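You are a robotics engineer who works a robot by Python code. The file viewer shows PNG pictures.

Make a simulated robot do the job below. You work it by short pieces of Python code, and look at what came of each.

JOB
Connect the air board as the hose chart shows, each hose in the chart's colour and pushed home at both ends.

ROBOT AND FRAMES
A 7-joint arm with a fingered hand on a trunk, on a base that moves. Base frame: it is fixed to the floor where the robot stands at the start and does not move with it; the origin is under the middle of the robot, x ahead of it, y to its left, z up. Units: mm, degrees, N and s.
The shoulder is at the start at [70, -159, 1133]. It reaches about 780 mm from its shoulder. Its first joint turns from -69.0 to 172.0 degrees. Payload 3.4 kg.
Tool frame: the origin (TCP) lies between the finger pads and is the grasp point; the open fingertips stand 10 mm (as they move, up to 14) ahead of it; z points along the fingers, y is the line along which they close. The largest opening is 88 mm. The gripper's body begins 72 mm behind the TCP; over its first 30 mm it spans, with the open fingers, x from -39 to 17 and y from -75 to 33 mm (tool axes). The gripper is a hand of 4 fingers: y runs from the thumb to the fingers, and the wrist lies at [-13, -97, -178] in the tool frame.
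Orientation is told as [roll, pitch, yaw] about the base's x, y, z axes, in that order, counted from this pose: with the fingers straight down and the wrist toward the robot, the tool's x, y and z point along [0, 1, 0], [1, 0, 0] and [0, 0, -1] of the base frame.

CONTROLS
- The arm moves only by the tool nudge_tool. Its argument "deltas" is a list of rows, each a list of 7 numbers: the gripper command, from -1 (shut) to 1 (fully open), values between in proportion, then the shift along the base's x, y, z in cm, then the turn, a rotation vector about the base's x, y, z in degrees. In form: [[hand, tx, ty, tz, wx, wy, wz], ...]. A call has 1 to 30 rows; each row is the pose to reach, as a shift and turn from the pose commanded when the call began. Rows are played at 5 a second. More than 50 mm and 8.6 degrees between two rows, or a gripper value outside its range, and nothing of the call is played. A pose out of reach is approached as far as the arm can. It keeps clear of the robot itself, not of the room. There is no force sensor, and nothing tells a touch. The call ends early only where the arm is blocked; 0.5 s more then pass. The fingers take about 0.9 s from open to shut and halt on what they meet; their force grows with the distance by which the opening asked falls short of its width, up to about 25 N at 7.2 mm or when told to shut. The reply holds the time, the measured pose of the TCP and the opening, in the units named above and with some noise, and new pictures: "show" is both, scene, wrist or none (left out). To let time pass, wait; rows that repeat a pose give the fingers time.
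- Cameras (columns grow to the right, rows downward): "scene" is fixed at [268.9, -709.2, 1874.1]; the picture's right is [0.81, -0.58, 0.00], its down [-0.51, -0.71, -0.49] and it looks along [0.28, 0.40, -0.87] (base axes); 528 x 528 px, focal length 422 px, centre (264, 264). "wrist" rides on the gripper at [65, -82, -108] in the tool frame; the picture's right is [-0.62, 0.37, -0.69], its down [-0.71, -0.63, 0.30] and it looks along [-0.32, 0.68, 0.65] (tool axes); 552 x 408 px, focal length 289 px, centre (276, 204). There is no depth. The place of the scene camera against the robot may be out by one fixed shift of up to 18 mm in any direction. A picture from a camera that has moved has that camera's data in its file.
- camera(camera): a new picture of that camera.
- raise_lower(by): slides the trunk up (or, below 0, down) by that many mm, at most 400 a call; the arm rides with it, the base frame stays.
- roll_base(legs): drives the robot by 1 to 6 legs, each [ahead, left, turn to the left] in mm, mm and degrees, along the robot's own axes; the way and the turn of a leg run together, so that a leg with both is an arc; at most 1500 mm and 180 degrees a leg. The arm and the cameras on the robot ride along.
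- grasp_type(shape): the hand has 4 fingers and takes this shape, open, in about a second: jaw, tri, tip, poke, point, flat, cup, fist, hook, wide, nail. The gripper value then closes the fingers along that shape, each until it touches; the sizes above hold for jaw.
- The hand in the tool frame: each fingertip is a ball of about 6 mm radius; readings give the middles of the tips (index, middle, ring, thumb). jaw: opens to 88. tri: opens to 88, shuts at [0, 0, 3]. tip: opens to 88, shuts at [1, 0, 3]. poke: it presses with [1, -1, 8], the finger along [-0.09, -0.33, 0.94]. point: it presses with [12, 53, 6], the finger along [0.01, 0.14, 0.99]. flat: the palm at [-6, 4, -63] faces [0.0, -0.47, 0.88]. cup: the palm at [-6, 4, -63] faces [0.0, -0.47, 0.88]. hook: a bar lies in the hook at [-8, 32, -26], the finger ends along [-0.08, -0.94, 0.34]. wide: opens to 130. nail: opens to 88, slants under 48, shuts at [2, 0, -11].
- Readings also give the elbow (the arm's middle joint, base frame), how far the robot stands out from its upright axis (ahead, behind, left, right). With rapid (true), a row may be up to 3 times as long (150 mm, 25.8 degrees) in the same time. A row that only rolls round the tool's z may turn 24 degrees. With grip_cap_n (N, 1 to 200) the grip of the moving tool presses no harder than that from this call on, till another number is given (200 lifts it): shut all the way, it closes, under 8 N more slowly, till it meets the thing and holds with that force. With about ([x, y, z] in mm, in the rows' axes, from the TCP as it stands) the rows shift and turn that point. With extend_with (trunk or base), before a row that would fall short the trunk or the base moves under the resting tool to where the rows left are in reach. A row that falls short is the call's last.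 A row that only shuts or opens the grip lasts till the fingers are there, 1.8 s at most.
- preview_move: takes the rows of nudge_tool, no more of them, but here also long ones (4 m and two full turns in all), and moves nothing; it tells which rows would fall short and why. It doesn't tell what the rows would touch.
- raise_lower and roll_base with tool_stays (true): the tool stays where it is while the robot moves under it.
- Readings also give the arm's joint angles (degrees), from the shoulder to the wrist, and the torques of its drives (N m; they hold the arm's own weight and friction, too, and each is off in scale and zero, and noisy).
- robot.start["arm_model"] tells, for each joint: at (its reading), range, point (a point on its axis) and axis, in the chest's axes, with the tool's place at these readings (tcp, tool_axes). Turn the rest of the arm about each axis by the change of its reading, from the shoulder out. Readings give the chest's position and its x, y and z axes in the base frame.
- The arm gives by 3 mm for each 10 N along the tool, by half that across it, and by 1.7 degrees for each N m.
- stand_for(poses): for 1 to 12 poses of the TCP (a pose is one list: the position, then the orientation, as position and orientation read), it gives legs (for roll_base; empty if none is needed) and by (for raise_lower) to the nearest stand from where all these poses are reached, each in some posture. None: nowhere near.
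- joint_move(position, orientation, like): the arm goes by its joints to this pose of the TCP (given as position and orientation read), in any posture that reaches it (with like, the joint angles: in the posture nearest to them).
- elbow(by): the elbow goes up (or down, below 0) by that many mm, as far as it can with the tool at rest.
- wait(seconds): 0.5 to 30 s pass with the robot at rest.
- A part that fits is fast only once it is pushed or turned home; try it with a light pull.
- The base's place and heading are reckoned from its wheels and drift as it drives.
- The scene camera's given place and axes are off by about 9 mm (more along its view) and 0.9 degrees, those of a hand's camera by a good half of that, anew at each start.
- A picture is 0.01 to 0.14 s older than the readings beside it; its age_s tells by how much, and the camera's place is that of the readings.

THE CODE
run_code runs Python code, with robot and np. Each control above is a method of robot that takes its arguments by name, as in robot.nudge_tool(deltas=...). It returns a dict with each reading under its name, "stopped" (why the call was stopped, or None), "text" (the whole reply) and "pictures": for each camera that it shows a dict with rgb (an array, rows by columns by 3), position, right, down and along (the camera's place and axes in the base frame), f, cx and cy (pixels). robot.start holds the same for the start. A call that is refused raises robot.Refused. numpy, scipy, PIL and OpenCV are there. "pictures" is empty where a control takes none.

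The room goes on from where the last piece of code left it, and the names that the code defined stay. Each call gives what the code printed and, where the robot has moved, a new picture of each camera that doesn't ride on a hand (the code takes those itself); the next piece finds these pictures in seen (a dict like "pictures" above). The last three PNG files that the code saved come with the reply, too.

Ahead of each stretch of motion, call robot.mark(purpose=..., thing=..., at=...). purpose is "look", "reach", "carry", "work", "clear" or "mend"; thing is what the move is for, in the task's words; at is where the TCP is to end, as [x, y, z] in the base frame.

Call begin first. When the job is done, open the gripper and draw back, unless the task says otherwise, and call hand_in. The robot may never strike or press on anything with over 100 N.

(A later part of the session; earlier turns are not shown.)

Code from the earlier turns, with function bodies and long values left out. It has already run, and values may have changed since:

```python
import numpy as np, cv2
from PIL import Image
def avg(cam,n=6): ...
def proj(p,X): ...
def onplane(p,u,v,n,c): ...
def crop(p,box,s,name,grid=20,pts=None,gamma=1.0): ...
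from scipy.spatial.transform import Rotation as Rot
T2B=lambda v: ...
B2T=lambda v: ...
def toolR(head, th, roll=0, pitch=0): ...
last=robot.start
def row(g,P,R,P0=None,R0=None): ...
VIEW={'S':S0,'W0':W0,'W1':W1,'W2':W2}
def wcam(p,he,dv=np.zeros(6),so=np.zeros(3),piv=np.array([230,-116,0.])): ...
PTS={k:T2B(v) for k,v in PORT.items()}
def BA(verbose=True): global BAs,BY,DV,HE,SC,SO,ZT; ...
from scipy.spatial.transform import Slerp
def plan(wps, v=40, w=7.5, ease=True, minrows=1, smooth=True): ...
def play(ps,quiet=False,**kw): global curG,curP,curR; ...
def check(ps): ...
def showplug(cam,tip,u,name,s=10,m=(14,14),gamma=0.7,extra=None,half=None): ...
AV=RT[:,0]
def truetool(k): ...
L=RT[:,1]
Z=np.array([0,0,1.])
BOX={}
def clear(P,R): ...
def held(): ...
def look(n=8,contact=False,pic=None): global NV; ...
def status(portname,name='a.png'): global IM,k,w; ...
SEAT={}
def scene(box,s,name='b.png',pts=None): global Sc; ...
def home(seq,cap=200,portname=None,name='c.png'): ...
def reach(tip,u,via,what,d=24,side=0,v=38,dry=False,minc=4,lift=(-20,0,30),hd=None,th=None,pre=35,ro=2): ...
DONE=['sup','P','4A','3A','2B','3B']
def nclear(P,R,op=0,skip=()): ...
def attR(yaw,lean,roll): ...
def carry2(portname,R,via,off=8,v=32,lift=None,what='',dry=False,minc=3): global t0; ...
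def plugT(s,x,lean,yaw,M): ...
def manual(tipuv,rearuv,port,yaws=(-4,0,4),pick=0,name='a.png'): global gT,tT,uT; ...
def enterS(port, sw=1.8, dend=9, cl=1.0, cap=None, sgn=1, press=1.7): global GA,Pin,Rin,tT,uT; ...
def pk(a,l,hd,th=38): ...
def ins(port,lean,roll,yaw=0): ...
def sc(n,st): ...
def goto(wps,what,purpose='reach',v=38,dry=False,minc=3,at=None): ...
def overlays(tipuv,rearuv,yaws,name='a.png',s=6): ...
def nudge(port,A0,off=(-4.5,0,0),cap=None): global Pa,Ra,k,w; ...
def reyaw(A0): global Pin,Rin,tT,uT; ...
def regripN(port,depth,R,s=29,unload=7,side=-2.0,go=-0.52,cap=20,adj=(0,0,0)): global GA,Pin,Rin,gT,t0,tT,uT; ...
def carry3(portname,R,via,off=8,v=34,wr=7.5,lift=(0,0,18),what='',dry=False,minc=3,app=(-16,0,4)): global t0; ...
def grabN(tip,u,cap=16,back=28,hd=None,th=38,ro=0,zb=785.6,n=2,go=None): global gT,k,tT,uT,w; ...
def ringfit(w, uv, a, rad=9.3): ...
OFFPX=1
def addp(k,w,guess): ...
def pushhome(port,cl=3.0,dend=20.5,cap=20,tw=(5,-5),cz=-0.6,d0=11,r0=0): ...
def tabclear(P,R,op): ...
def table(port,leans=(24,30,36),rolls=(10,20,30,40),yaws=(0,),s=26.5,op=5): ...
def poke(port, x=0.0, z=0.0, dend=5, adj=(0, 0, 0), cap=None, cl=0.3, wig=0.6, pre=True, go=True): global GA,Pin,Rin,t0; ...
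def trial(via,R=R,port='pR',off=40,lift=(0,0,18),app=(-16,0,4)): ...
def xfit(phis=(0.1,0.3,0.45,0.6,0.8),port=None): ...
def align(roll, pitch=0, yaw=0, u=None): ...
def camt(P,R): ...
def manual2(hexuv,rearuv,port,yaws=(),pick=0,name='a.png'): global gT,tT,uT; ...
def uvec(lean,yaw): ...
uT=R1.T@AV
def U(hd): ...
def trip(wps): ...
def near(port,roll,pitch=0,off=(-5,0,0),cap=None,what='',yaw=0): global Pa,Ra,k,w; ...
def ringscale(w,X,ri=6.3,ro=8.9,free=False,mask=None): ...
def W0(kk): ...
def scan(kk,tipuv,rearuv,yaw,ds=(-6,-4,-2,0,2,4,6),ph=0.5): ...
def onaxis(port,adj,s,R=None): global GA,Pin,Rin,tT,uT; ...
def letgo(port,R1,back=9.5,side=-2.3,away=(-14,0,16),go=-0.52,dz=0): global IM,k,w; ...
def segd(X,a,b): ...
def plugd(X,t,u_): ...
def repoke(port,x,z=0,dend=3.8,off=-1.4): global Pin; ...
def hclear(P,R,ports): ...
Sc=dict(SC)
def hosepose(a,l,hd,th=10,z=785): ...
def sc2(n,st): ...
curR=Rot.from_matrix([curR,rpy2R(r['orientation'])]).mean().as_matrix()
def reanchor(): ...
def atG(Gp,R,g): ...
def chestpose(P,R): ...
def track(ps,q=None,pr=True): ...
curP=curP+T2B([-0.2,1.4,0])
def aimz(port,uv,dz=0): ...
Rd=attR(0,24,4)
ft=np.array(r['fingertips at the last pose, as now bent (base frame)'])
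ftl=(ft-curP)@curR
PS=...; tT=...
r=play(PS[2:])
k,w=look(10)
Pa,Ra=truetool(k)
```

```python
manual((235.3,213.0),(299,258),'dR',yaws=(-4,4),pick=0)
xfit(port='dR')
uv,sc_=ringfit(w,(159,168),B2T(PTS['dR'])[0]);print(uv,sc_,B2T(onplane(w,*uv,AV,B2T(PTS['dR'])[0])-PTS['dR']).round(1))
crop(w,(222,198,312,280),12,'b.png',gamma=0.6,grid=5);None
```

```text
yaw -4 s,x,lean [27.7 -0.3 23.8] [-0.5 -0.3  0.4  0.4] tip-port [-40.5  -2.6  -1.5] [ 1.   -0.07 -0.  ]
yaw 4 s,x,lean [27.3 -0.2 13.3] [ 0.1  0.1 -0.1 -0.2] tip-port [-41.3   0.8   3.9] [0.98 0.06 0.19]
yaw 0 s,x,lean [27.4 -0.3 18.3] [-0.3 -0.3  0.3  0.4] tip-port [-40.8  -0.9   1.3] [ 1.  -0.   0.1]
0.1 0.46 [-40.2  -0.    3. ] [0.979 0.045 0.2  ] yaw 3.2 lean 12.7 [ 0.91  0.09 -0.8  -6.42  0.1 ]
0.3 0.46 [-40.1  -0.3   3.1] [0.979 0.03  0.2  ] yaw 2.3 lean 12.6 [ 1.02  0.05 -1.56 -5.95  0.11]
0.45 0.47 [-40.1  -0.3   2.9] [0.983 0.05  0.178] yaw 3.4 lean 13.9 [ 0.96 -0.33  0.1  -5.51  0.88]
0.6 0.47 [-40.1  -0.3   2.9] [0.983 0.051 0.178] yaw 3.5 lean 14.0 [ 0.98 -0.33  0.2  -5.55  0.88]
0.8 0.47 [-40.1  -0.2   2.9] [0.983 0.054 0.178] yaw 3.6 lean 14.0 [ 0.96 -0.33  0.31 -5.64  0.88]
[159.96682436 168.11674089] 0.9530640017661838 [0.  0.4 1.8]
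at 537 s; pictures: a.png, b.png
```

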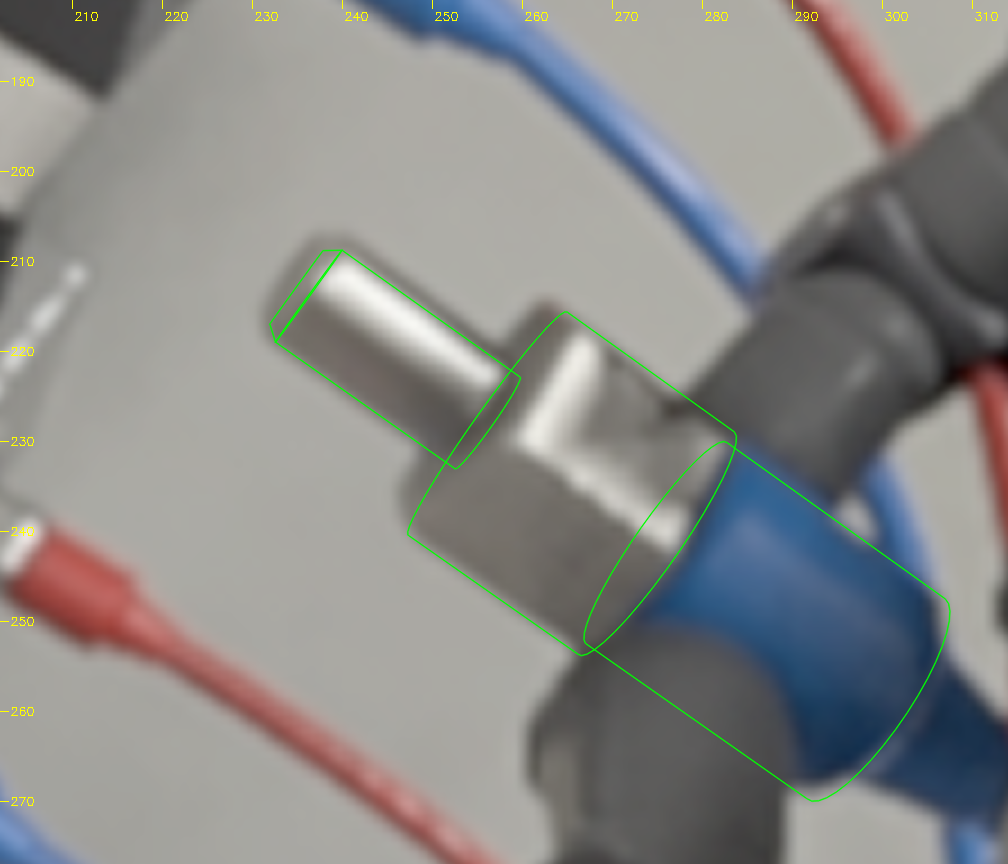

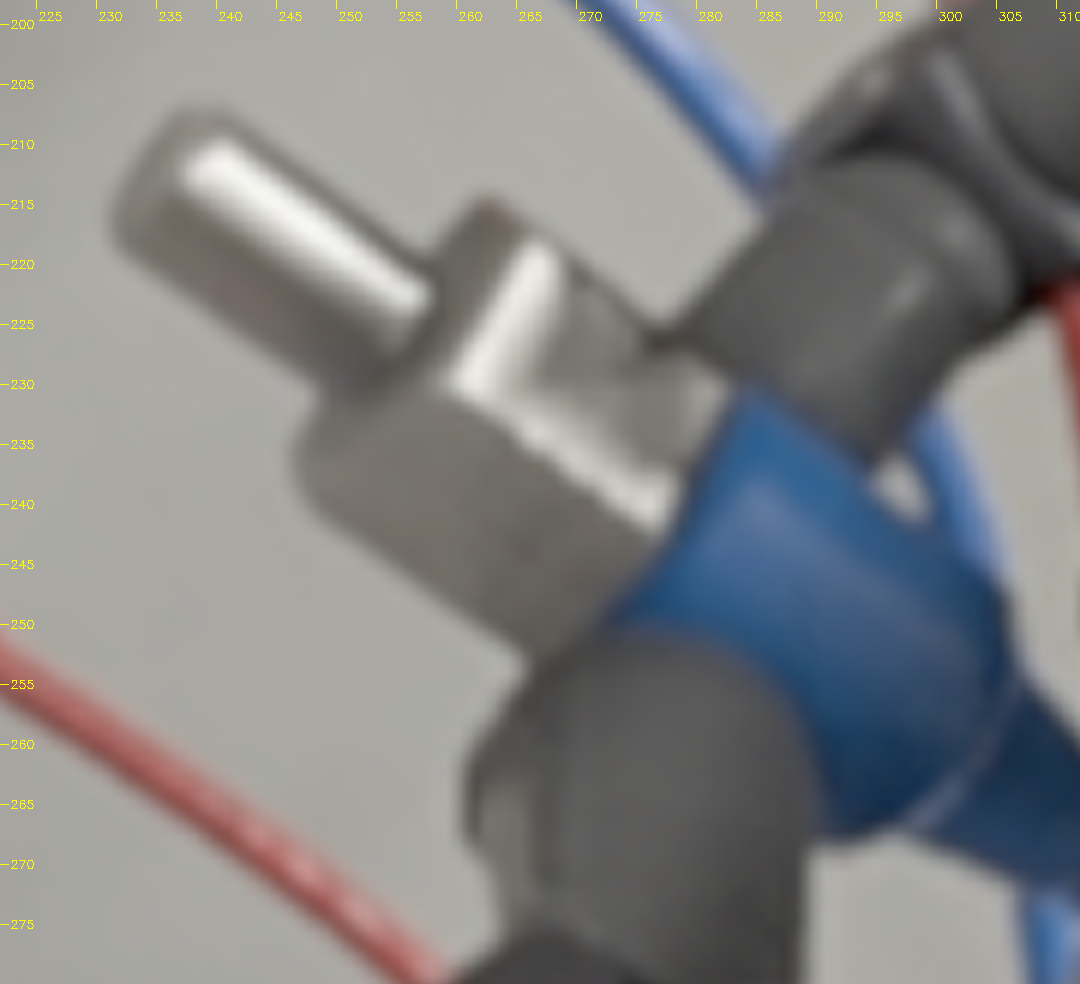

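```python
manual((235.3,212.5),(299,258),'dR',yaws=(),pick=3)
for roll in (4,10,16):
  for pitch in (1,3,5):
    Rn=align(roll,pitch);Ph=PTS['dR']+12.5*AV-Rn@tT
    print(roll,pitch,clear(Ph,Rn),nclear(Ph,Rn),camt(Ph,Rn),check([(Ph-17*AV,Rn,-1),(Ph+10*AV,Rn,-1)])[:60])
```

```text
yaw 3 s,x,lean [27.4 -0.1 14.1] [ 0.1  0.1 -0.1 -0.1] tip-port [-41.1   0.4   3.6] [0.98 0.04 0.17]
4 1 (16.4, 'thenar', 'door') (9.4, 'thTip', 'door') [ 819. -425. 1203.] every row is in reach
4 3 (17.0, 'thenar', 'door') (9.4, 'thTip', 'door') [ 815. -425. 1204.] every row is in reach
4 5 (17.5, 'thenar', 'door') (9.3, 'thTip', 'door') [ 811. -425. 1204.] every row is in reach
10 1 (18.3, 'thenar', 'door') (9.4, 'thTip', 'door') [ 819. -438. 1211.] every row is in reach
10 3 (18.7, 'thenar', 'door') (9.4, 'thTip', 'door') [ 815. -438. 1211.] every row is in reach
10 5 (19.1, 'thenar', 'door') (9.3, 'thTip', 'door') [ 811. -438. 1211.] every row is in reach
16 1 (20.0, 'thenar', 'door') (9.4, 'thTip', 'door') [ 819. -452. 1217.] every row is in reach
16 3 (20.3, 'thenar', 'door') (9.4, 'thTip', 'door') [ 815. -452. 1217.] every row is in reach
16 5 (20.6, 'thenar', 'door') (9.3, 'thTip', 'door') [ 811. -452. 1217.] every row is in reach
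at 537 s; pictures: scene, a.png
```

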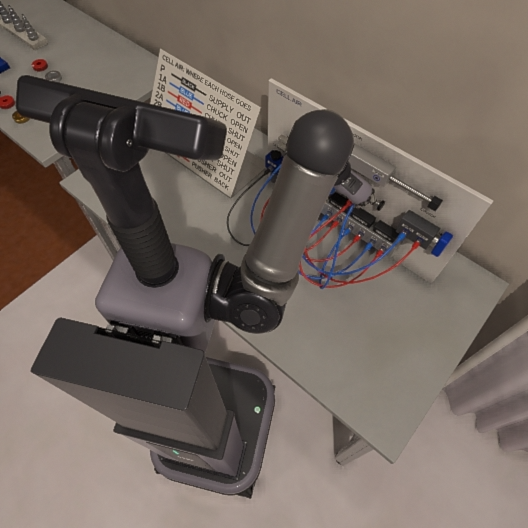

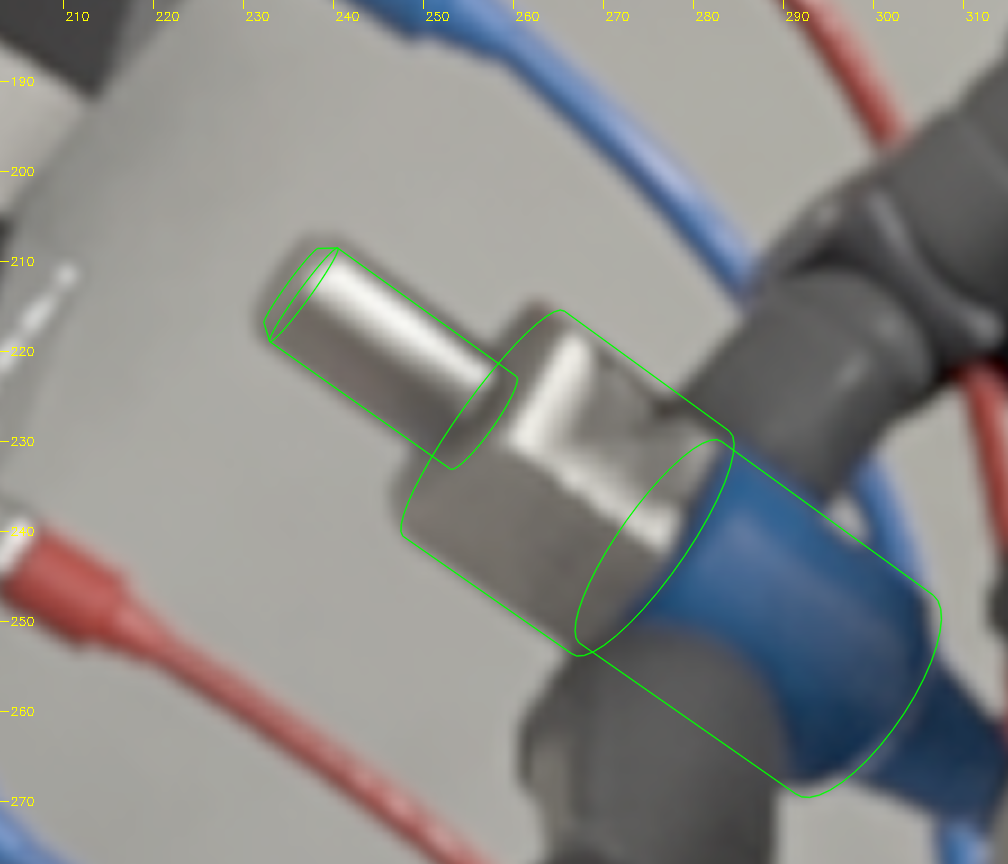

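```python
print({b:(lo.round(0).tolist(),hi.round(0).tolist()) for b,(lo,hi) in BOX.items() if b in('board','door')})
for kk in ('W223','W224'):
    w_=wcam(VIEW[kk],HE);a_=B2T(PTS['dL'])[0];uv_,s_=ringfit(w_,proj(w_,PTS['dL']),a_);print(kk,uv_.round(1),round(s_,2),B2T(onplane(w_,*uv_,AV,a_)-PTS['dL']).round(1),B2T(w_['position']-PTS['dL']).round(1))
w_=wcam(VIEW['W231'],HE);a_=B2T(PTS['dR'])[0];uv_,s_=ringfit(w_,proj(w_,PTS['dR']),a_);print(uv_.round(1),round(s_,2),B2T(onplane(w_,*uv_,AV,a_)-PTS['dR']).round(1),B2T(w_['position']-PTS['dR']).round(1))
near('dR',8,3,off=(-5,-0.3,-1.0),what='blue plug from 3A, to DOOR OPEN')
```

```text
{'door': ([794.0, -525.0, 1062.0], [849.0, -286.0, 1108.0]), 'board': ([832.0, -736.0, 780.0], [850.0, -121.0, 1150.0])}
W223 [166.4 168.7] 0.87 [ 0.  -0.6 -0.4] [-50.4  47.1 133.8]
W224 [219.4 204.3] 0.56 [-0.  -1.1 -1.8] [-14.5  42.5 127.3]
[163.2 165.8] 0.95 [-0.  -0.5 -0.5] [-52.5  68.7 123.6]
4 (32.7, 'thenar', 'door') (26.7, 'thTip', 'door') home (17.4, 'thenar', 'door') (9.2, 'thTip', 'door') [ 815. -434. 1208.]
t 538.2 tcp [ 759.2 -502.9 1067.4] err [-2.2 -0.4 -0.5] 0.4 gap 7.0 q [153, 20, 0, 105, 120, 62, -25]
[3.4, 8.7, -9.9] [0.2, -11.5, -12.6] [-5.4 -0.3 -1.4] [ 1.   -0.    0.05] cam [ 794.3 -436.9 1199.2] port px [226.2 205.4]
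at 538 s; pictures: scene, a.png, b.png
```

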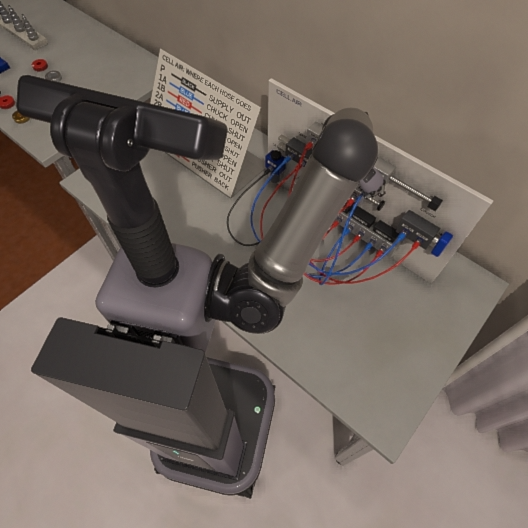

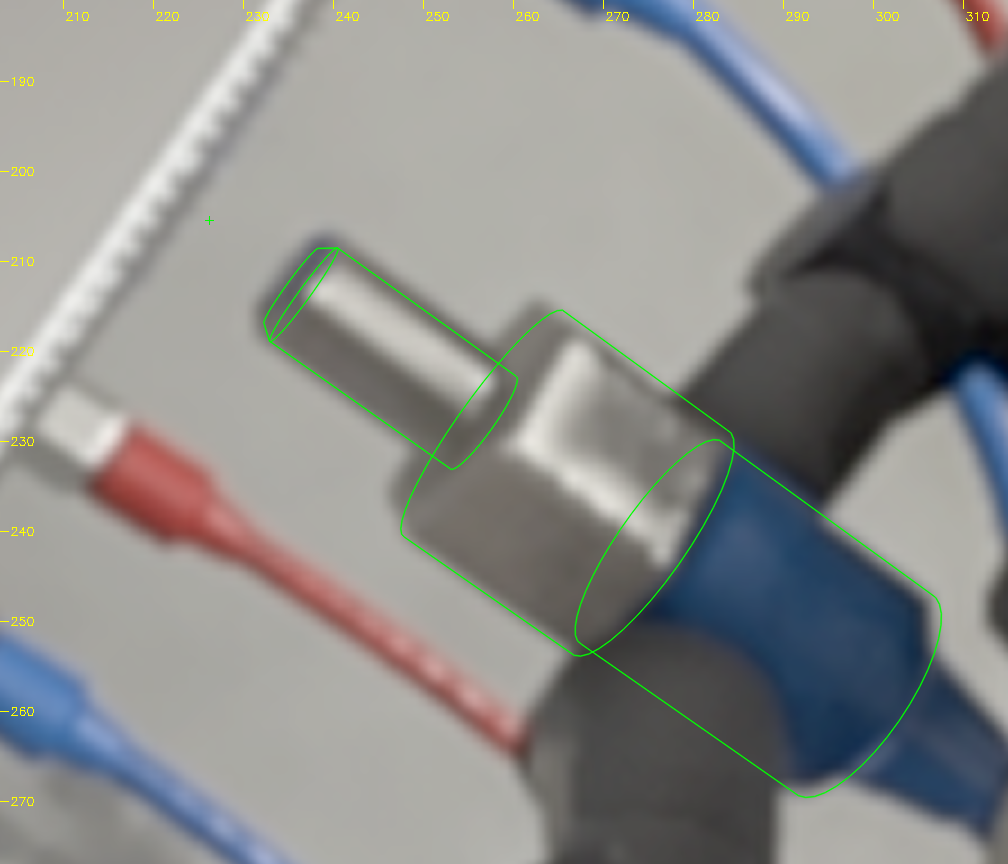

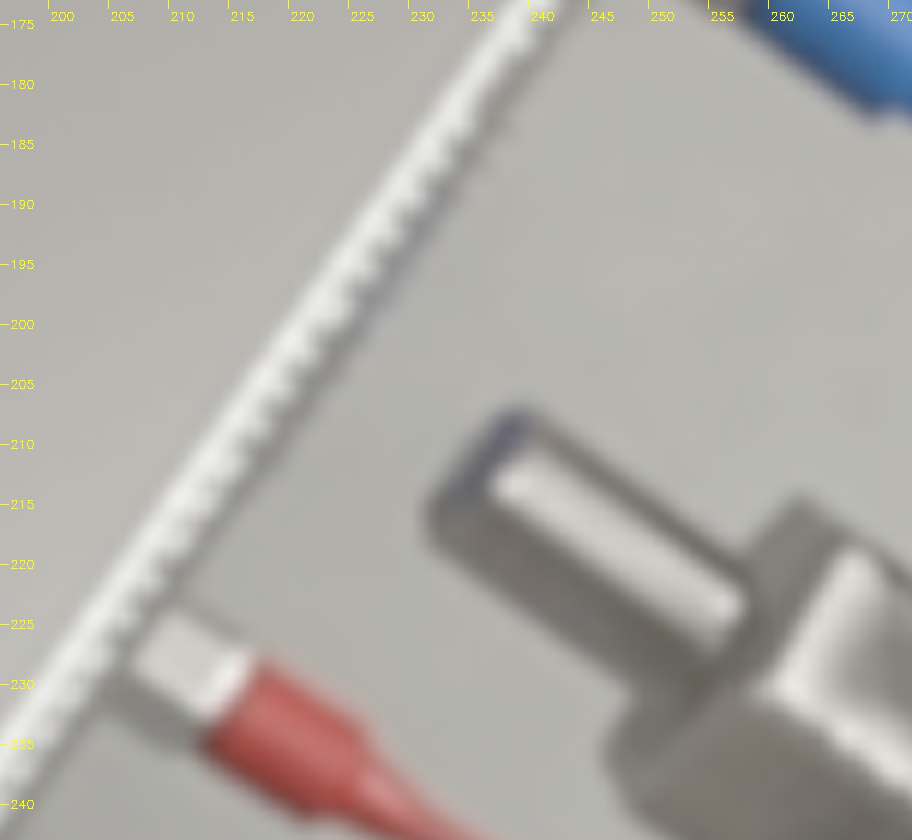

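```python
wa=avg('wrist',24)
X=PTS['dR'];ww=wcam(VIEW[k],HE,DV.get(k,np.zeros(6)))
m=X-ww['position'];m-=(m@AV)*AV;m/=np.linalg.norm(m);n=np.cross(m,AV);n*=np.sign(n@Z)
print('m',B2T(m).round(2),'n',B2T(n).round(2))
gn=np.arange(-22,22.01,0.1);ga=np.arange(-22,8.01,0.1)
Nn,Aa=np.meshgrid(gn,ga);q=proj(ww,(X+Nn[...,None]*n+Aa[...,None]*AV).reshape(-1,3)).reshape(len(ga),len(gn),2)
im=cv2.remap(wa['rgb'].astype(np.float32),(q[...,0]-0.5*OFFPX).astype(np.float32),(q[...,1]-0.5*OFFPX).astype(np.float32),cv2.INTER_CUBIC)
b=im[...,2]-(im[...,0]+im[...,1])/2
bb=np.clip((b-np.median(b))*14+100,0,255).astype(np.uint8)
out=np.hstack([np.clip(im,0,255).astype(np.uint8)[::-1],np.dstack([bb]*3)[::-1]]).copy()
for x0 in (220,220+len(gn)): cv2.line(out,(x0,0),(x0,30),(0,255,0),1);cv2.line(out,(x0,270),(x0,300),(0,255,0),1)
cv2.line(out,(0,80),(30,80),(0,255,0),1)
Image.fromarray(cv2.resize(out,None,fx=1.7,fy=1.7,interpolation=cv2.INTER_CUBIC)).save('a.png')
prof=b[(ga>-0.8)&(ga<2.5)].mean(0);print([(round(x,0),round(float(v),1)) for x,v in zip(gn[::10],prof[::10])])
Pa,Ra=truetool(k);d=Pa+Ra@tT-X;print('tip n',d@n,'m',d@m,'a',d@AV)
```

```text
m [-0.   -0.49 -0.87] n [-0.   -0.87  0.49]
[(np.float64(-22.0), -5.4), (np.float64(-21.0), -5.9), (np.float64(-20.0), -6.4), (np.float64(-19.0), -6.2), (np.float64(-18.0), -5.9), (np.float64(-17.0), -5.8), (np.float64(-16.0), -5.9), (np.float64(-15.0), -5.2), (np.float64(-14.0), -6.3), (np.float64(-13.0), -7.9), (np.float64(-12.0), -7.6), (np.float64(-11.0), -7.2), (np.float64(-10.0), -6.5), (np.float64(-9.0), -6.4), (np.float64(-8.0), -6.7), (np.float64(-7.0), -6.3), (np.float64(-6.0), -5.5), (np.float64(-5.0), -4.9), (np.float64(-4.0), -4.9), (np.float64(-3.0), -5.5), (np.float64(-2.0), -5.8), (np.float64(-1.0), -5.4), (np.float64(0.0), -5.3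), (np.float64(1.0), -5.6), (np.float64(2.0), -4.0), (np.float64(3.0), -2.6), (np.float64(4.0), -3.6), (np.float64(5.0), -4.1), (np.float64(6.0), -3.6), (np.float64(7.0), -4.2), (np.float64(8.0), -4.9), (np.float64(9.0), -6.4), (np.float64(10.0), -7.5), (np.float64(11.0), -7.3), (np.float64(12.0), -7.7), (np.float64(13.0), -7.8), (np.float64(14.0), -7.4), (np.float64(15.0), -7.4), (np.float64(16.0), -7.2), (np.float64(17.0), -7.5), (np.float64(18.0), -8.1), (np.float64(19.0), -7.5), (np.float64(20.0), -5.6), (np.float64(21.0), -5.1), (np.float64(22.0), -6.2)]
tip n -0.4479920113088801 m 1.4051337285874097 a -5.440218426391651
at 538 s; pictures: a.png
```

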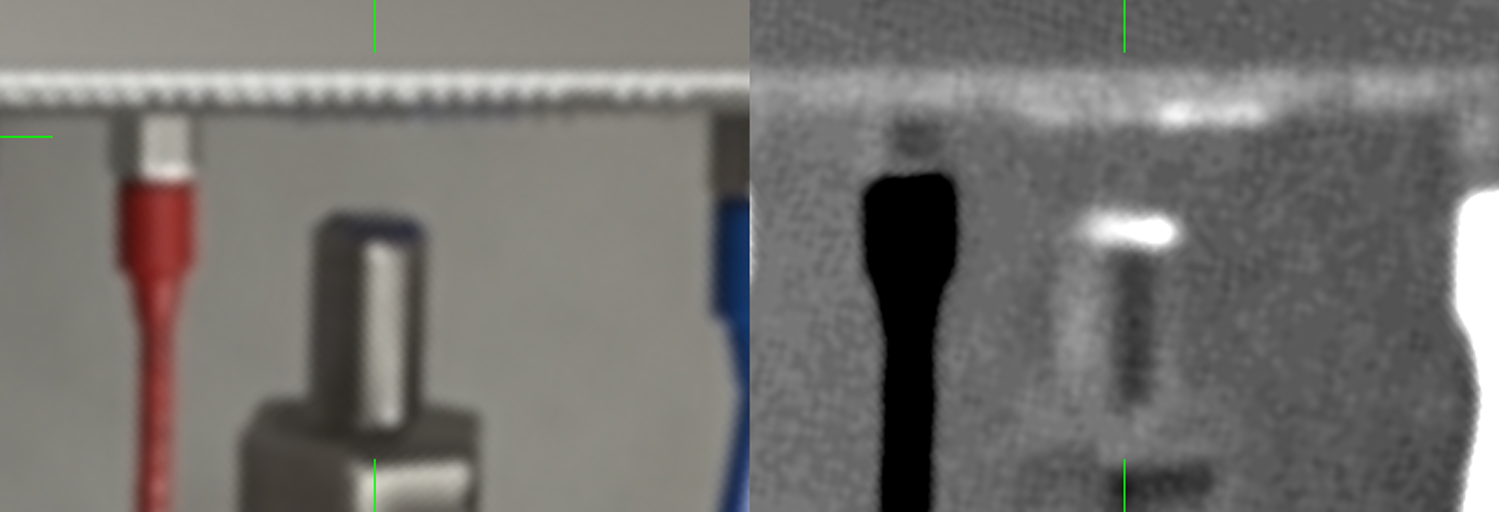

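```python
ADJ=np.array([1.1,-1.35,-1.45])
poke('dR',x=0,adj=ADJ,dend=3.8,wig=0.8,cl=0.3)
```

```text
gap 6.5 m [-0.   -0.49 -0.87] shift [ 6.5 -1.1 -0. ] clear (23.5, 'thenar', 'door') (16.3, 'thTip', 'door')
defl [-2.8  0.1 -1. ] F [3.6 0.3 0.9] tips [ 3.4  8.7 -9.9] [  1.2 -10.8 -12.9] sep 19.9 tip-port [ 2.7 -1.  -1.9]
clock 539.8
at 540 s; pictures: scene, c.png, a.png
```

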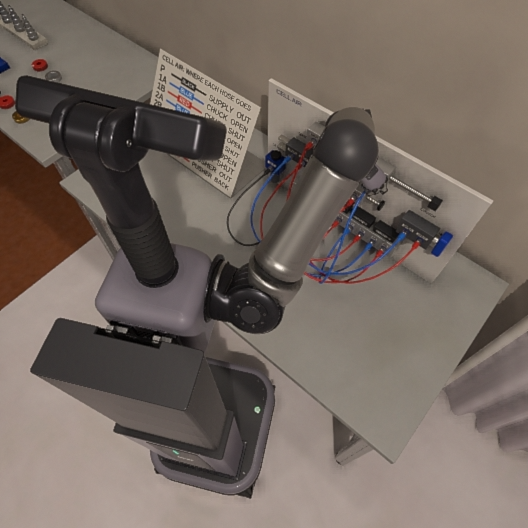

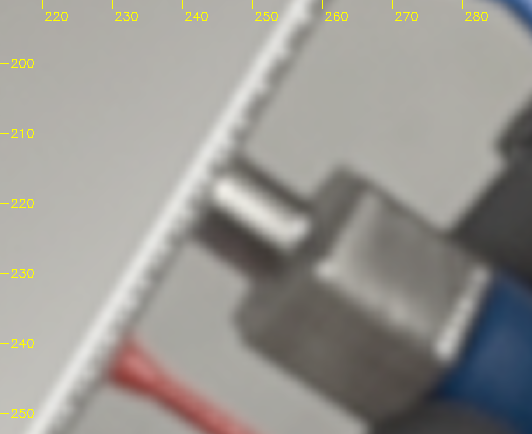

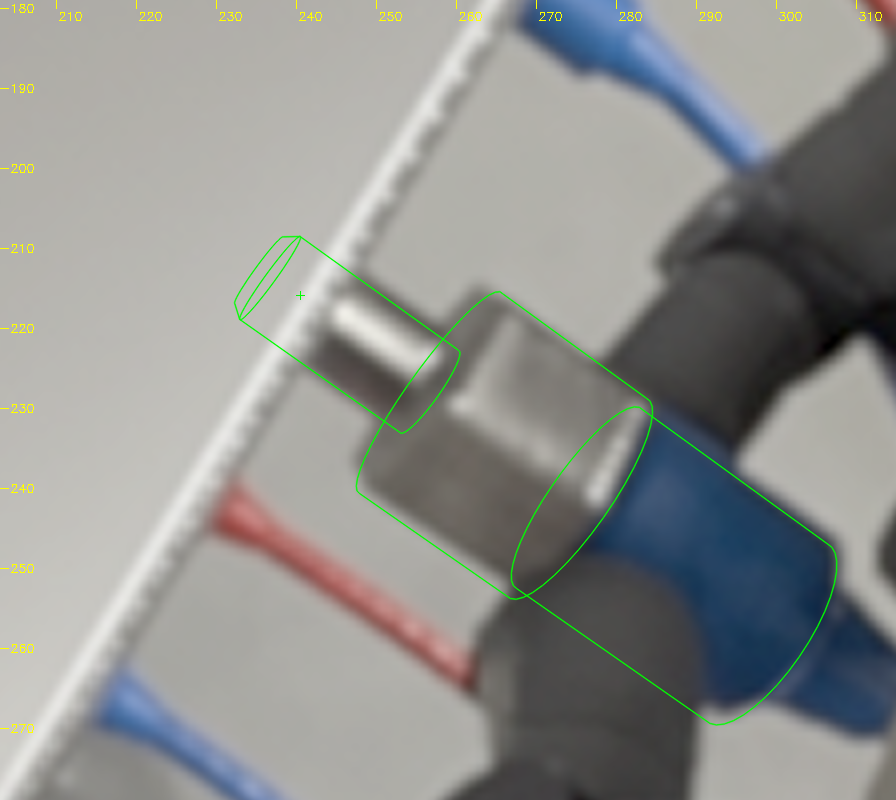

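```python
def edge_a(kk,z=1108.):
    ww=wcam(VIEW[kk],HE,DV.get(kk,np.zeros(6)));Xp=B2T(PTS['dR'] if VIEW[kk]['cmd'][0]@L<-420 else PTS['dL'])
    c=B2T(ww['position']);lc=Xp[1]+(c[1]-Xp[1])*(z-Xp[2])/(c[2]-Xp[2])
    ga=np.arange(786,802,0.05);out=[]
    gl=np.arange(lc-8,lc+25,0.5);A_,L_=np.meshgrid(ga,gl);Xs=np.array([T2B([a,l,z]) for a,l in zip(A_.ravel(),L_.ravel())])
    q=proj(ww,Xs).reshape(len(gl),len(ga),2)
    im=cv2.remap(ww['rgb'].astype(np.float32).mean(2),(q[...,0]-0.5*OFFPX).astype(np.float32),(q[...,1]-0.5*OFFPX).astype(np.float32),cv2.INTER_CUBIC).mean(0)
    Pa,Ra=truetool(kk)
    return round(ga[im.argmax()],2),B2T(Pa-VIEW[kk]['cmd'][0]).round(1),B2T(VIEW[kk]['cmd'][0]).round(1),B2T(Pa).round(1)
for kk in ['W223','W224','W225','W226','W227','W228','W229']+list(VIEW)[-3:]: print(kk,edge_a(kk))
ims=[crop(VIEW[kk],(215,190,315,280),5,None,gamma=0.65,grid=10) for kk in ('W225','W226','W227',k)]
Image.fromarray(np.vstack([np.hstack(ims[:2]),np.hstack(ims[2:])])).save('a.png')
```

```text
W223 (np.float64(792.35), array([1.4, 2.3, 1.6]), array([ 725.8, -310.6, 1069.3]), array([ 727.2, -308.3, 1070.9]))
W224 (np.float64(792.55), array([0.3, 0.8, 0.3]), array([ 757.9, -313.3, 1064.4]), array([ 758.2, -312.5, 1064.8]))
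W225 (np.float64(793.5), array([-0.9,  0.6,  0.8]), array([ 767.7, -312.4, 1064.4]), array([ 766.8, -311.8, 1065.3]))
W226 (np.float64(793.3), array([-3.1,  0.8,  1. ]), array([ 773.9, -311.5, 1066.3]), array([ 770.8, -310.6, 1067.3]))
W227 (np.float64(794.15), array([-6. ,  0.5,  0.6]), array([ 785.4, -310.4, 1067.6]), array([ 779.3, -309.9, 1068.2]))
W228 (np.float64(794.15), array([-7.5,  0.9,  1.1]), array([ 787.1, -310.7, 1067.2]), array([ 779.6, -309.8, 1068.4]))
W229 (np.float64(792.1), array([-1.5,  2.2,  1.1]), array([ 757.1, -315.7, 1081.2]), array([ 755.6, -313.5, 1082.3]))
W237 (np.float64(794.25), array([-0.2,  0.1, -0.1]), array([ 727. , -504. , 1069.4]), array([ 726.8, -503.8, 1069.3]))
W238 (np.float64(795.3), array([-0.7,  0. , -0.4]), array([ 761.4, -502.6, 1067.9]), array([ 760.7, -502.5, 1067.5]))
W239 (np.float64(794.25), array([-2.8,  0.1, -1. ]), array([ 771.8, -503.3, 1067.9]), array([ 768.9, -503.2, 1067. ]))
at 540 s; pictures: a.png
```

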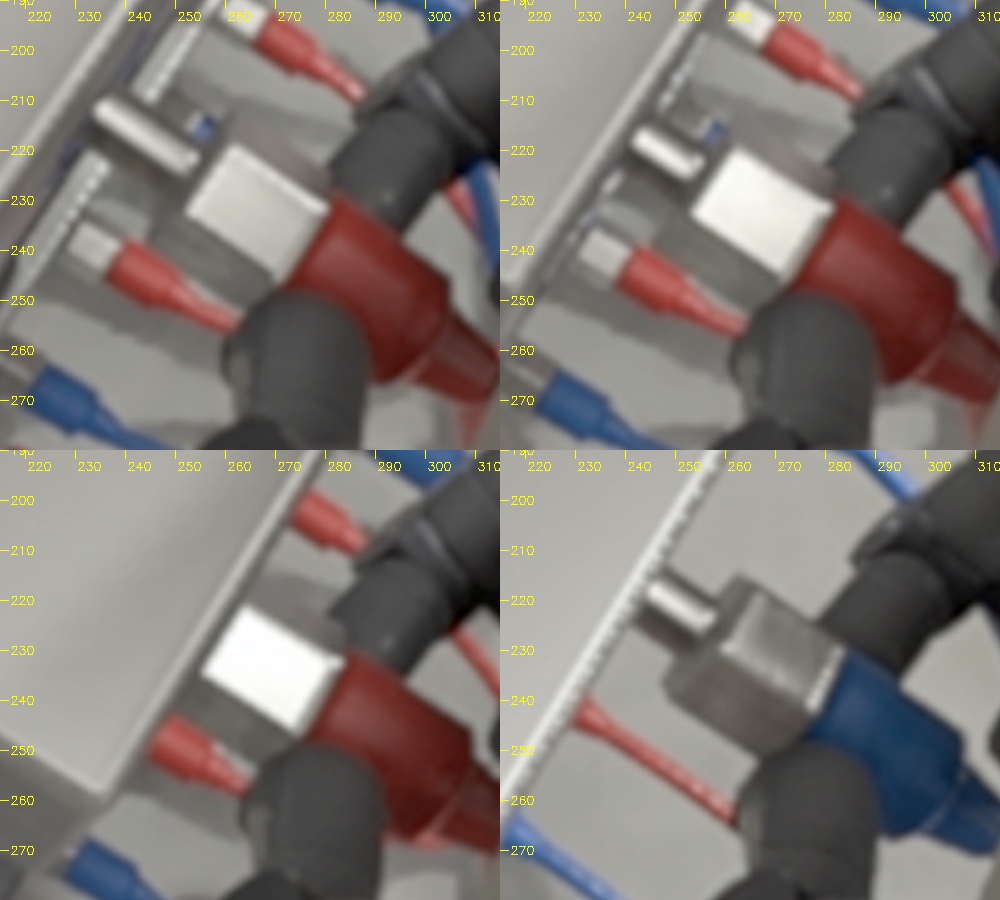

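```python
F=home([(5.5,1,.6,.8),(7,-1,1.0,1.4),(8.5,1,1.3,1.8),(10,0,1.6,2.1)],cap=20,portname='dR');print(edge_a(k))
Pa,Ra=truetool(k);showplug(w,Pa+Ra@tT,Ra@uT,'a.png',s=8,half=(56,50),gamma=0.6,extra=[proj(w,PTS['dR'])]);None
```

```text
defl [-4.7  0.2  0.4] F [7.9 1.  2.7] tips [ 3.4  8.7 -9.9] [  1.2 -10.8 -12.9] sep 19.9 tip-port [7.  0.3 1.5]
(np.float64(794.35), array([-4.7,  0.2,  0.4]), array([ 778., -502., 1070.]), array([ 773.2, -501.8, 1070.4]))
at 541 s; pictures: scene, c.png, a.png
```

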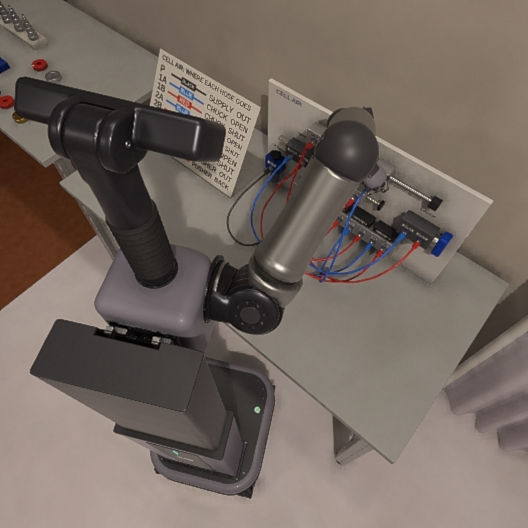

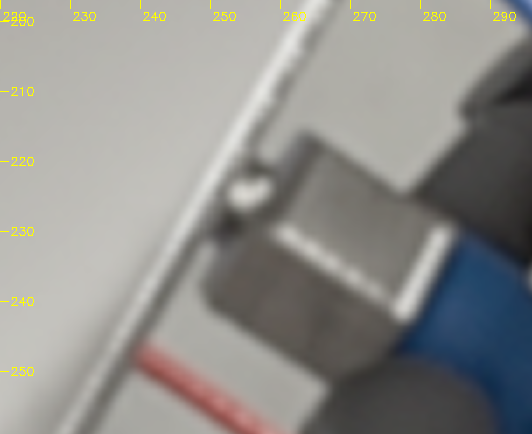

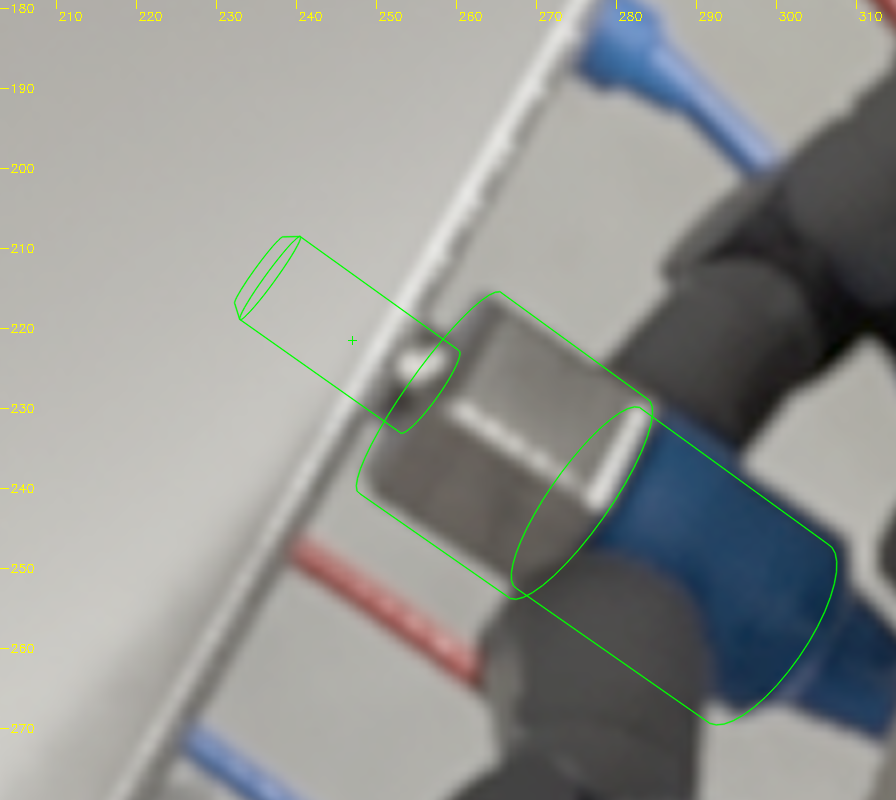

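```python
F=home([(11.5,0,1.8,2.1),(13,0,2.0,2.2),(15,3,2.2,2.4),(16.5,0,2.3,2.5),(18,-3,2.4,2.6),(20,0,2.6,2.7),(22.5,0,2.7,2.7)],cap=22,portname='dR');print(edge_a(k))
Pa,Ra=truetool(k);showplug(w,Pa+Ra@tT,Ra@uT,'a.png',s=8,half=(56,50),gamma=0.6,extra=[proj(w,PTS['dR'])]);None
```

```text
defl [-9.8 -1.5 -1.2] F [19.6  1.3  2.7] tips [ 3.4  8.7 -9.9] [ -0.8 -10.  -12.1] sep 19.3 tip-port [14.4 -0.3  0.6]
(np.float64(801.95), array([-9.8, -1.5, -1.2]), array([ 790.5, -500.9, 1070.6]), array([ 780.6, -502.4, 1069.5]))
at 543 s; pictures: scene, c.png, a.png
```

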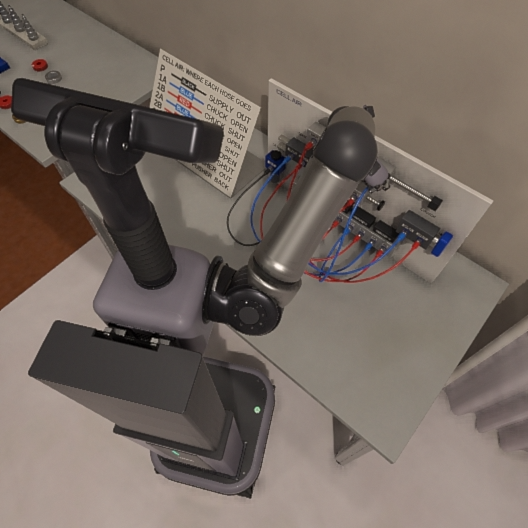

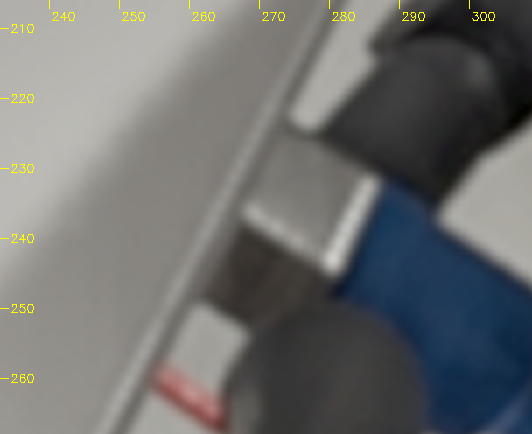

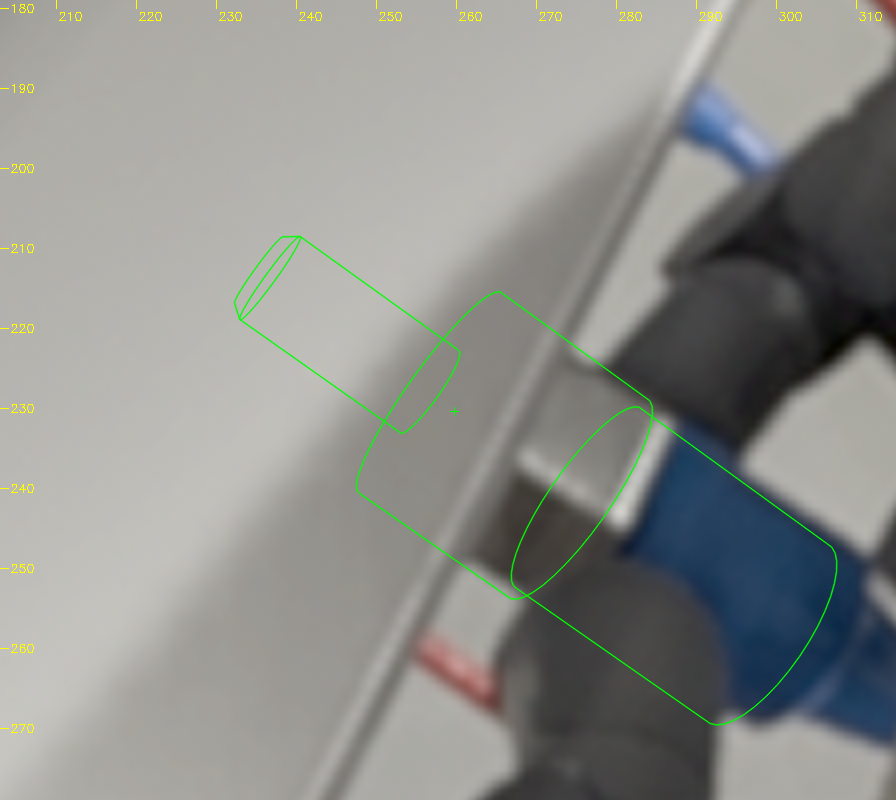

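```python
Phome=curP.copy();khome=k
robot.mark(purpose='work',thing='light pull on the plug in DOOR OPEN',at=[float(x) for x in curP-13.5*AV])
play([(curP-7*AV-0.8*L-0.6*Z,curR,-1),(curP-13.5*AV-1.7*L-1.3*Z,curR,-1)],quiet=True)
F=status('dR','c.png');print(edge_a(k))
Pa,Ra=truetool(k);showplug(w,Pa+Ra@tT,Ra@uT,'a.png',s=8,half=(56,50),gamma=0.6,extra=[proj(w,PTS['dR'])]);None
```

```text
defl [ 0.8  0.1 -1.2] F [-4.2  1.9  1.1] tips [ 3.4  8.7 -9.9] [  0.8 -10.7 -11.6] sep 19.6 tip-port [11.5 -0.3 -0.7]
(np.float64(801.95), array([ 0.8,  0.1, -1.2]), array([ 777. , -502.6, 1069.3]), array([ 777.8, -502.5, 1068.2]))
at 544 s; pictures: scene, c.png, a.png
```

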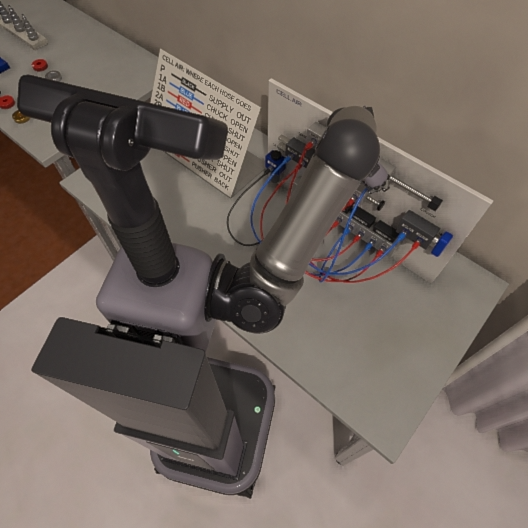

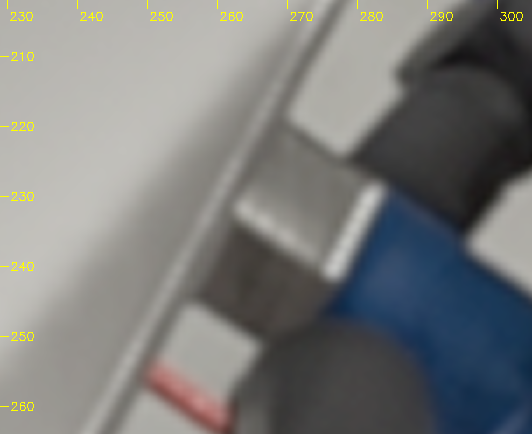

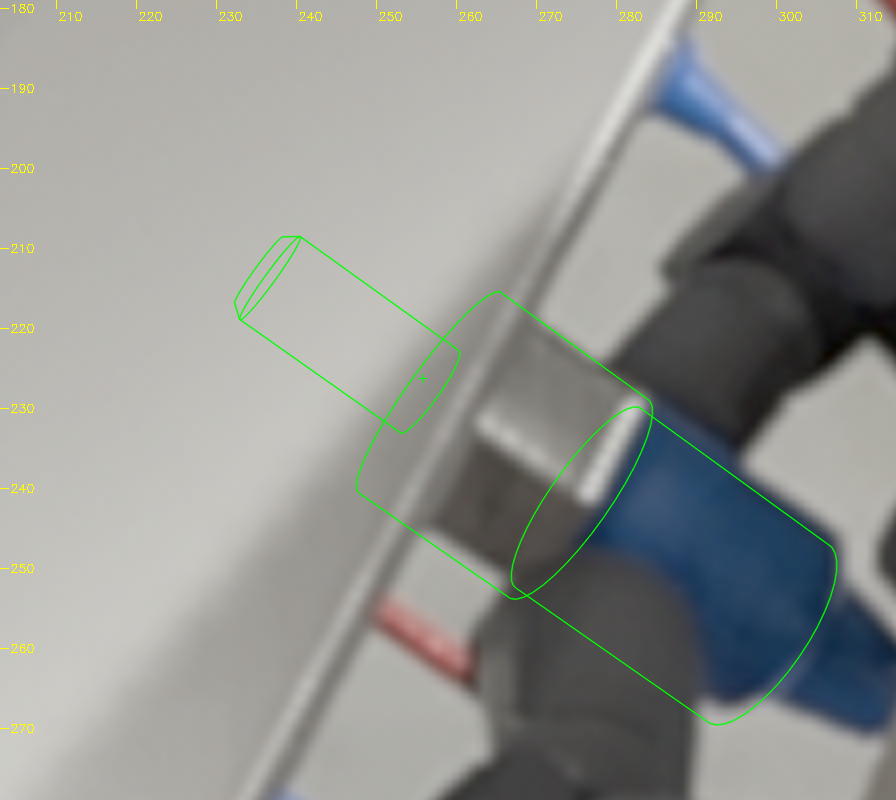

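```python
R1=attR(3,34,4);go=-0.52
P0=curP+0.5*AV;P1=P0+T2B((-22,-2,18));sl=Slerp([0,1],Rot.from_matrix([curR,R1]))
robot.mark(purpose='clear',thing='plug in port DOOR OPEN',at=[float(x) for x in P1])
up=-curR[:,2];up=up-(up@AV)*AV;up/=np.linalg.norm(up)
play([(P0,curR,go),(P0+(P1-P0)*0.2+5*up,sl(0.3).as_matrix(),go),(P0+(P1-P0)*0.6+4*up,sl(0.67).as_matrix(),go),(P1,R1,go)],quiet=True)
k,w=look(12);c=proj(w,PTS['dR']);IM=crop(w,(int(c[0]-30),int(c[1]-30),int(c[0]+58),int(c[1]+58)),6,None,grid=10,gamma=0.65);SEAT['dR']=IM
Image.fromarray(np.hstack([IM,SEAT['dL']])).save('a.png')
crop(w,(0,0,552,408),2,'b.png',gamma=0.7,grid=40)
DONE.append('dR');print(len(DONE),last['fingertips'])
```

```text
18 [[2.0, 16.0, -10.8], [-6.6, -2.8, -39.8], [-21.1, -5.9, -46.4], [1.8, -18.0, -10.9]]
at 546 s; pictures: scene, a.png, b.png
```

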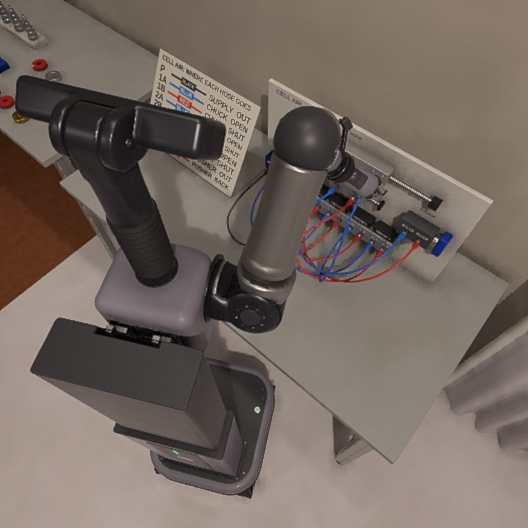

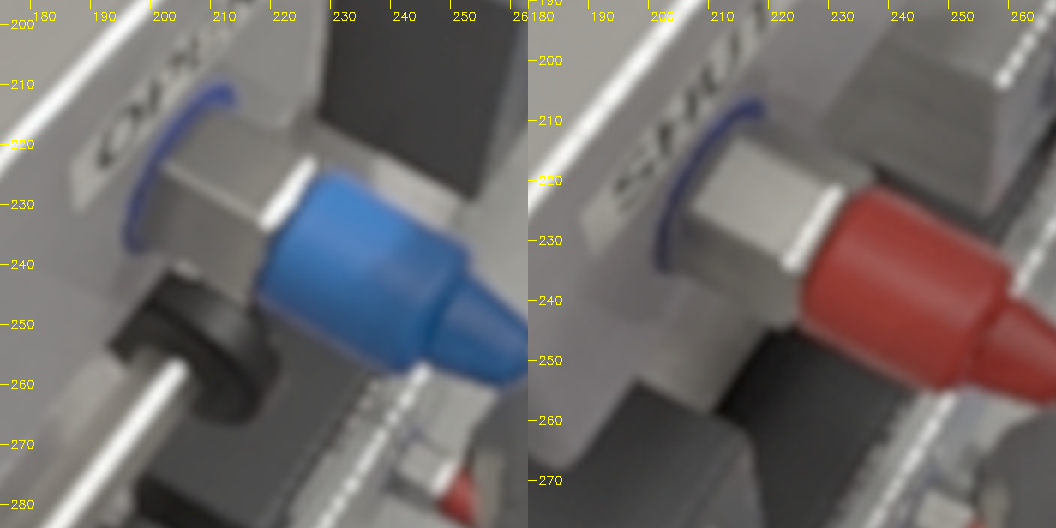

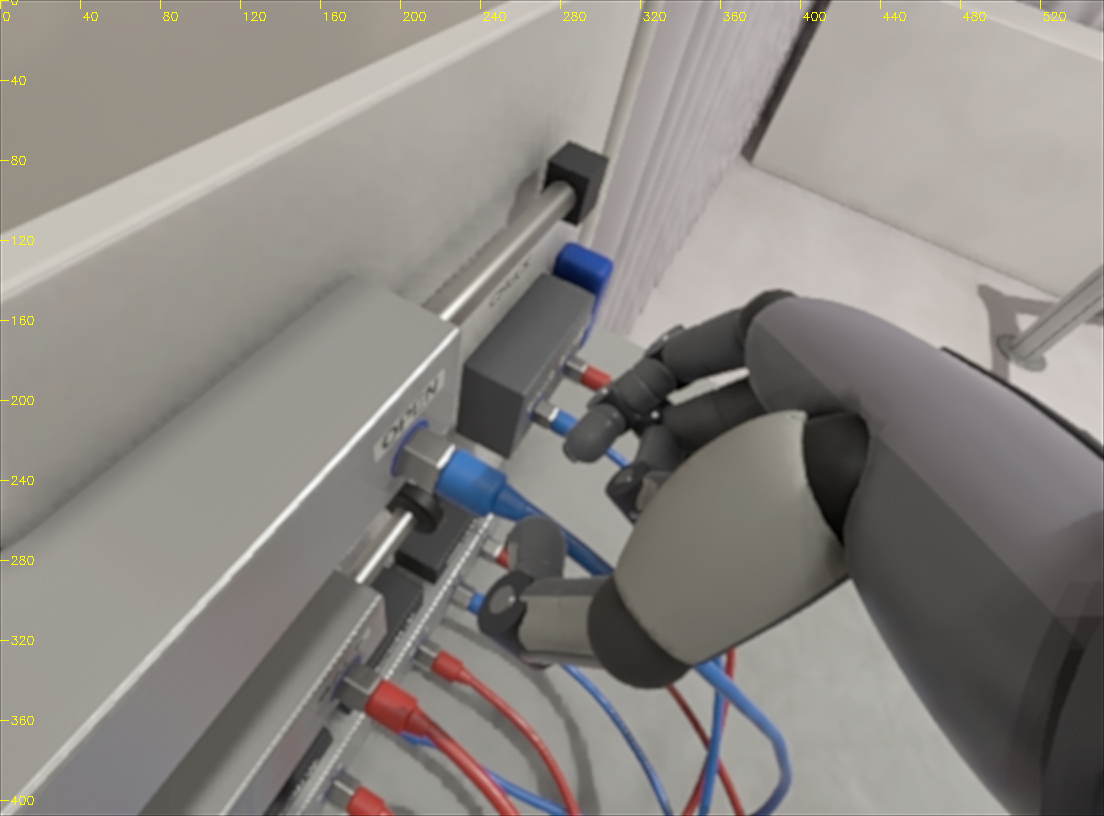

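```python
scene((260,120,460,320),5.5,'a.png');SR=dict(Sc);kR=k
wps=[(T2B([728,-515,1128]),attR(0,34,2),0.0),(T2B([690,-600,1160]),toolR(-14,32,0),0.8),(T2B([610,-790,1140]),toolR(-36,28,0),1.0)]
print(trip(wps))
ps=plan(wps,v=38);sh=T2B([324,-536,1189]);print([int(np.linalg.norm(p+r_@[-13,-97,-178]-sh)) for p,r_,g in ps],[hclear(p,r_,['dR','dL','cR'])[0][1] for p,r_,g in ps])
r=goto(wps,'air board, all hoses in',purpose='clear')
scene((220,110,420,310),5.5,'b.png')
Image.fromarray(cv2.resize(Sc['rgb'],(1056,1056),interpolation=cv2.INTER_CUBIC)).save('c.png')
```

```text
(11, (75.8, 'thenar', 'door'), (26.4, 'thTip', 'dR'), "would fall short: row 4, 5, 6, 7, 8, 9, 10, 11 (row 4: the arm would meet the robot's body; short by 12.0 mm and 2.0 degrees; another posture of the arm reaches the last ")
[332, 324, 318, 315, 310, 303, 299, 297, 299, 305, 309] [23.6, 54.0, 73.6, 94.5, 116.6, 137.1, 161.5, 189.1, 212.9, 232.3, 241.4]
11 rows (75.8, 'thenar', 'door') (26.4, 'thTip', 'dR') would fall short: row 4, 5, 6, 7, 8, 9, 10, 11 (row 4: the arm would meet the robot's body; short by 12.0 mm and 2.0 degrees; another posture of the arm reaches the last pose; with extend_with the robot looks for a place from which the rows are in reach)
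Traceback (most recent call last):
  File "code336", line 5, in <module>
    r=goto(wps,'air board, all hoses in',purpose='clear')
  File "code163", line 4, in goto
    assert c[0]>minc and c2[0]>-1 and 'fall short' not in t
           ^^^^^^^^^^^^^^^^^^^^^^^^^^^^^^^^^^^^^^^^^^^^^^^^
AssertionError
at 546 s; pictures: scene, a.png
```

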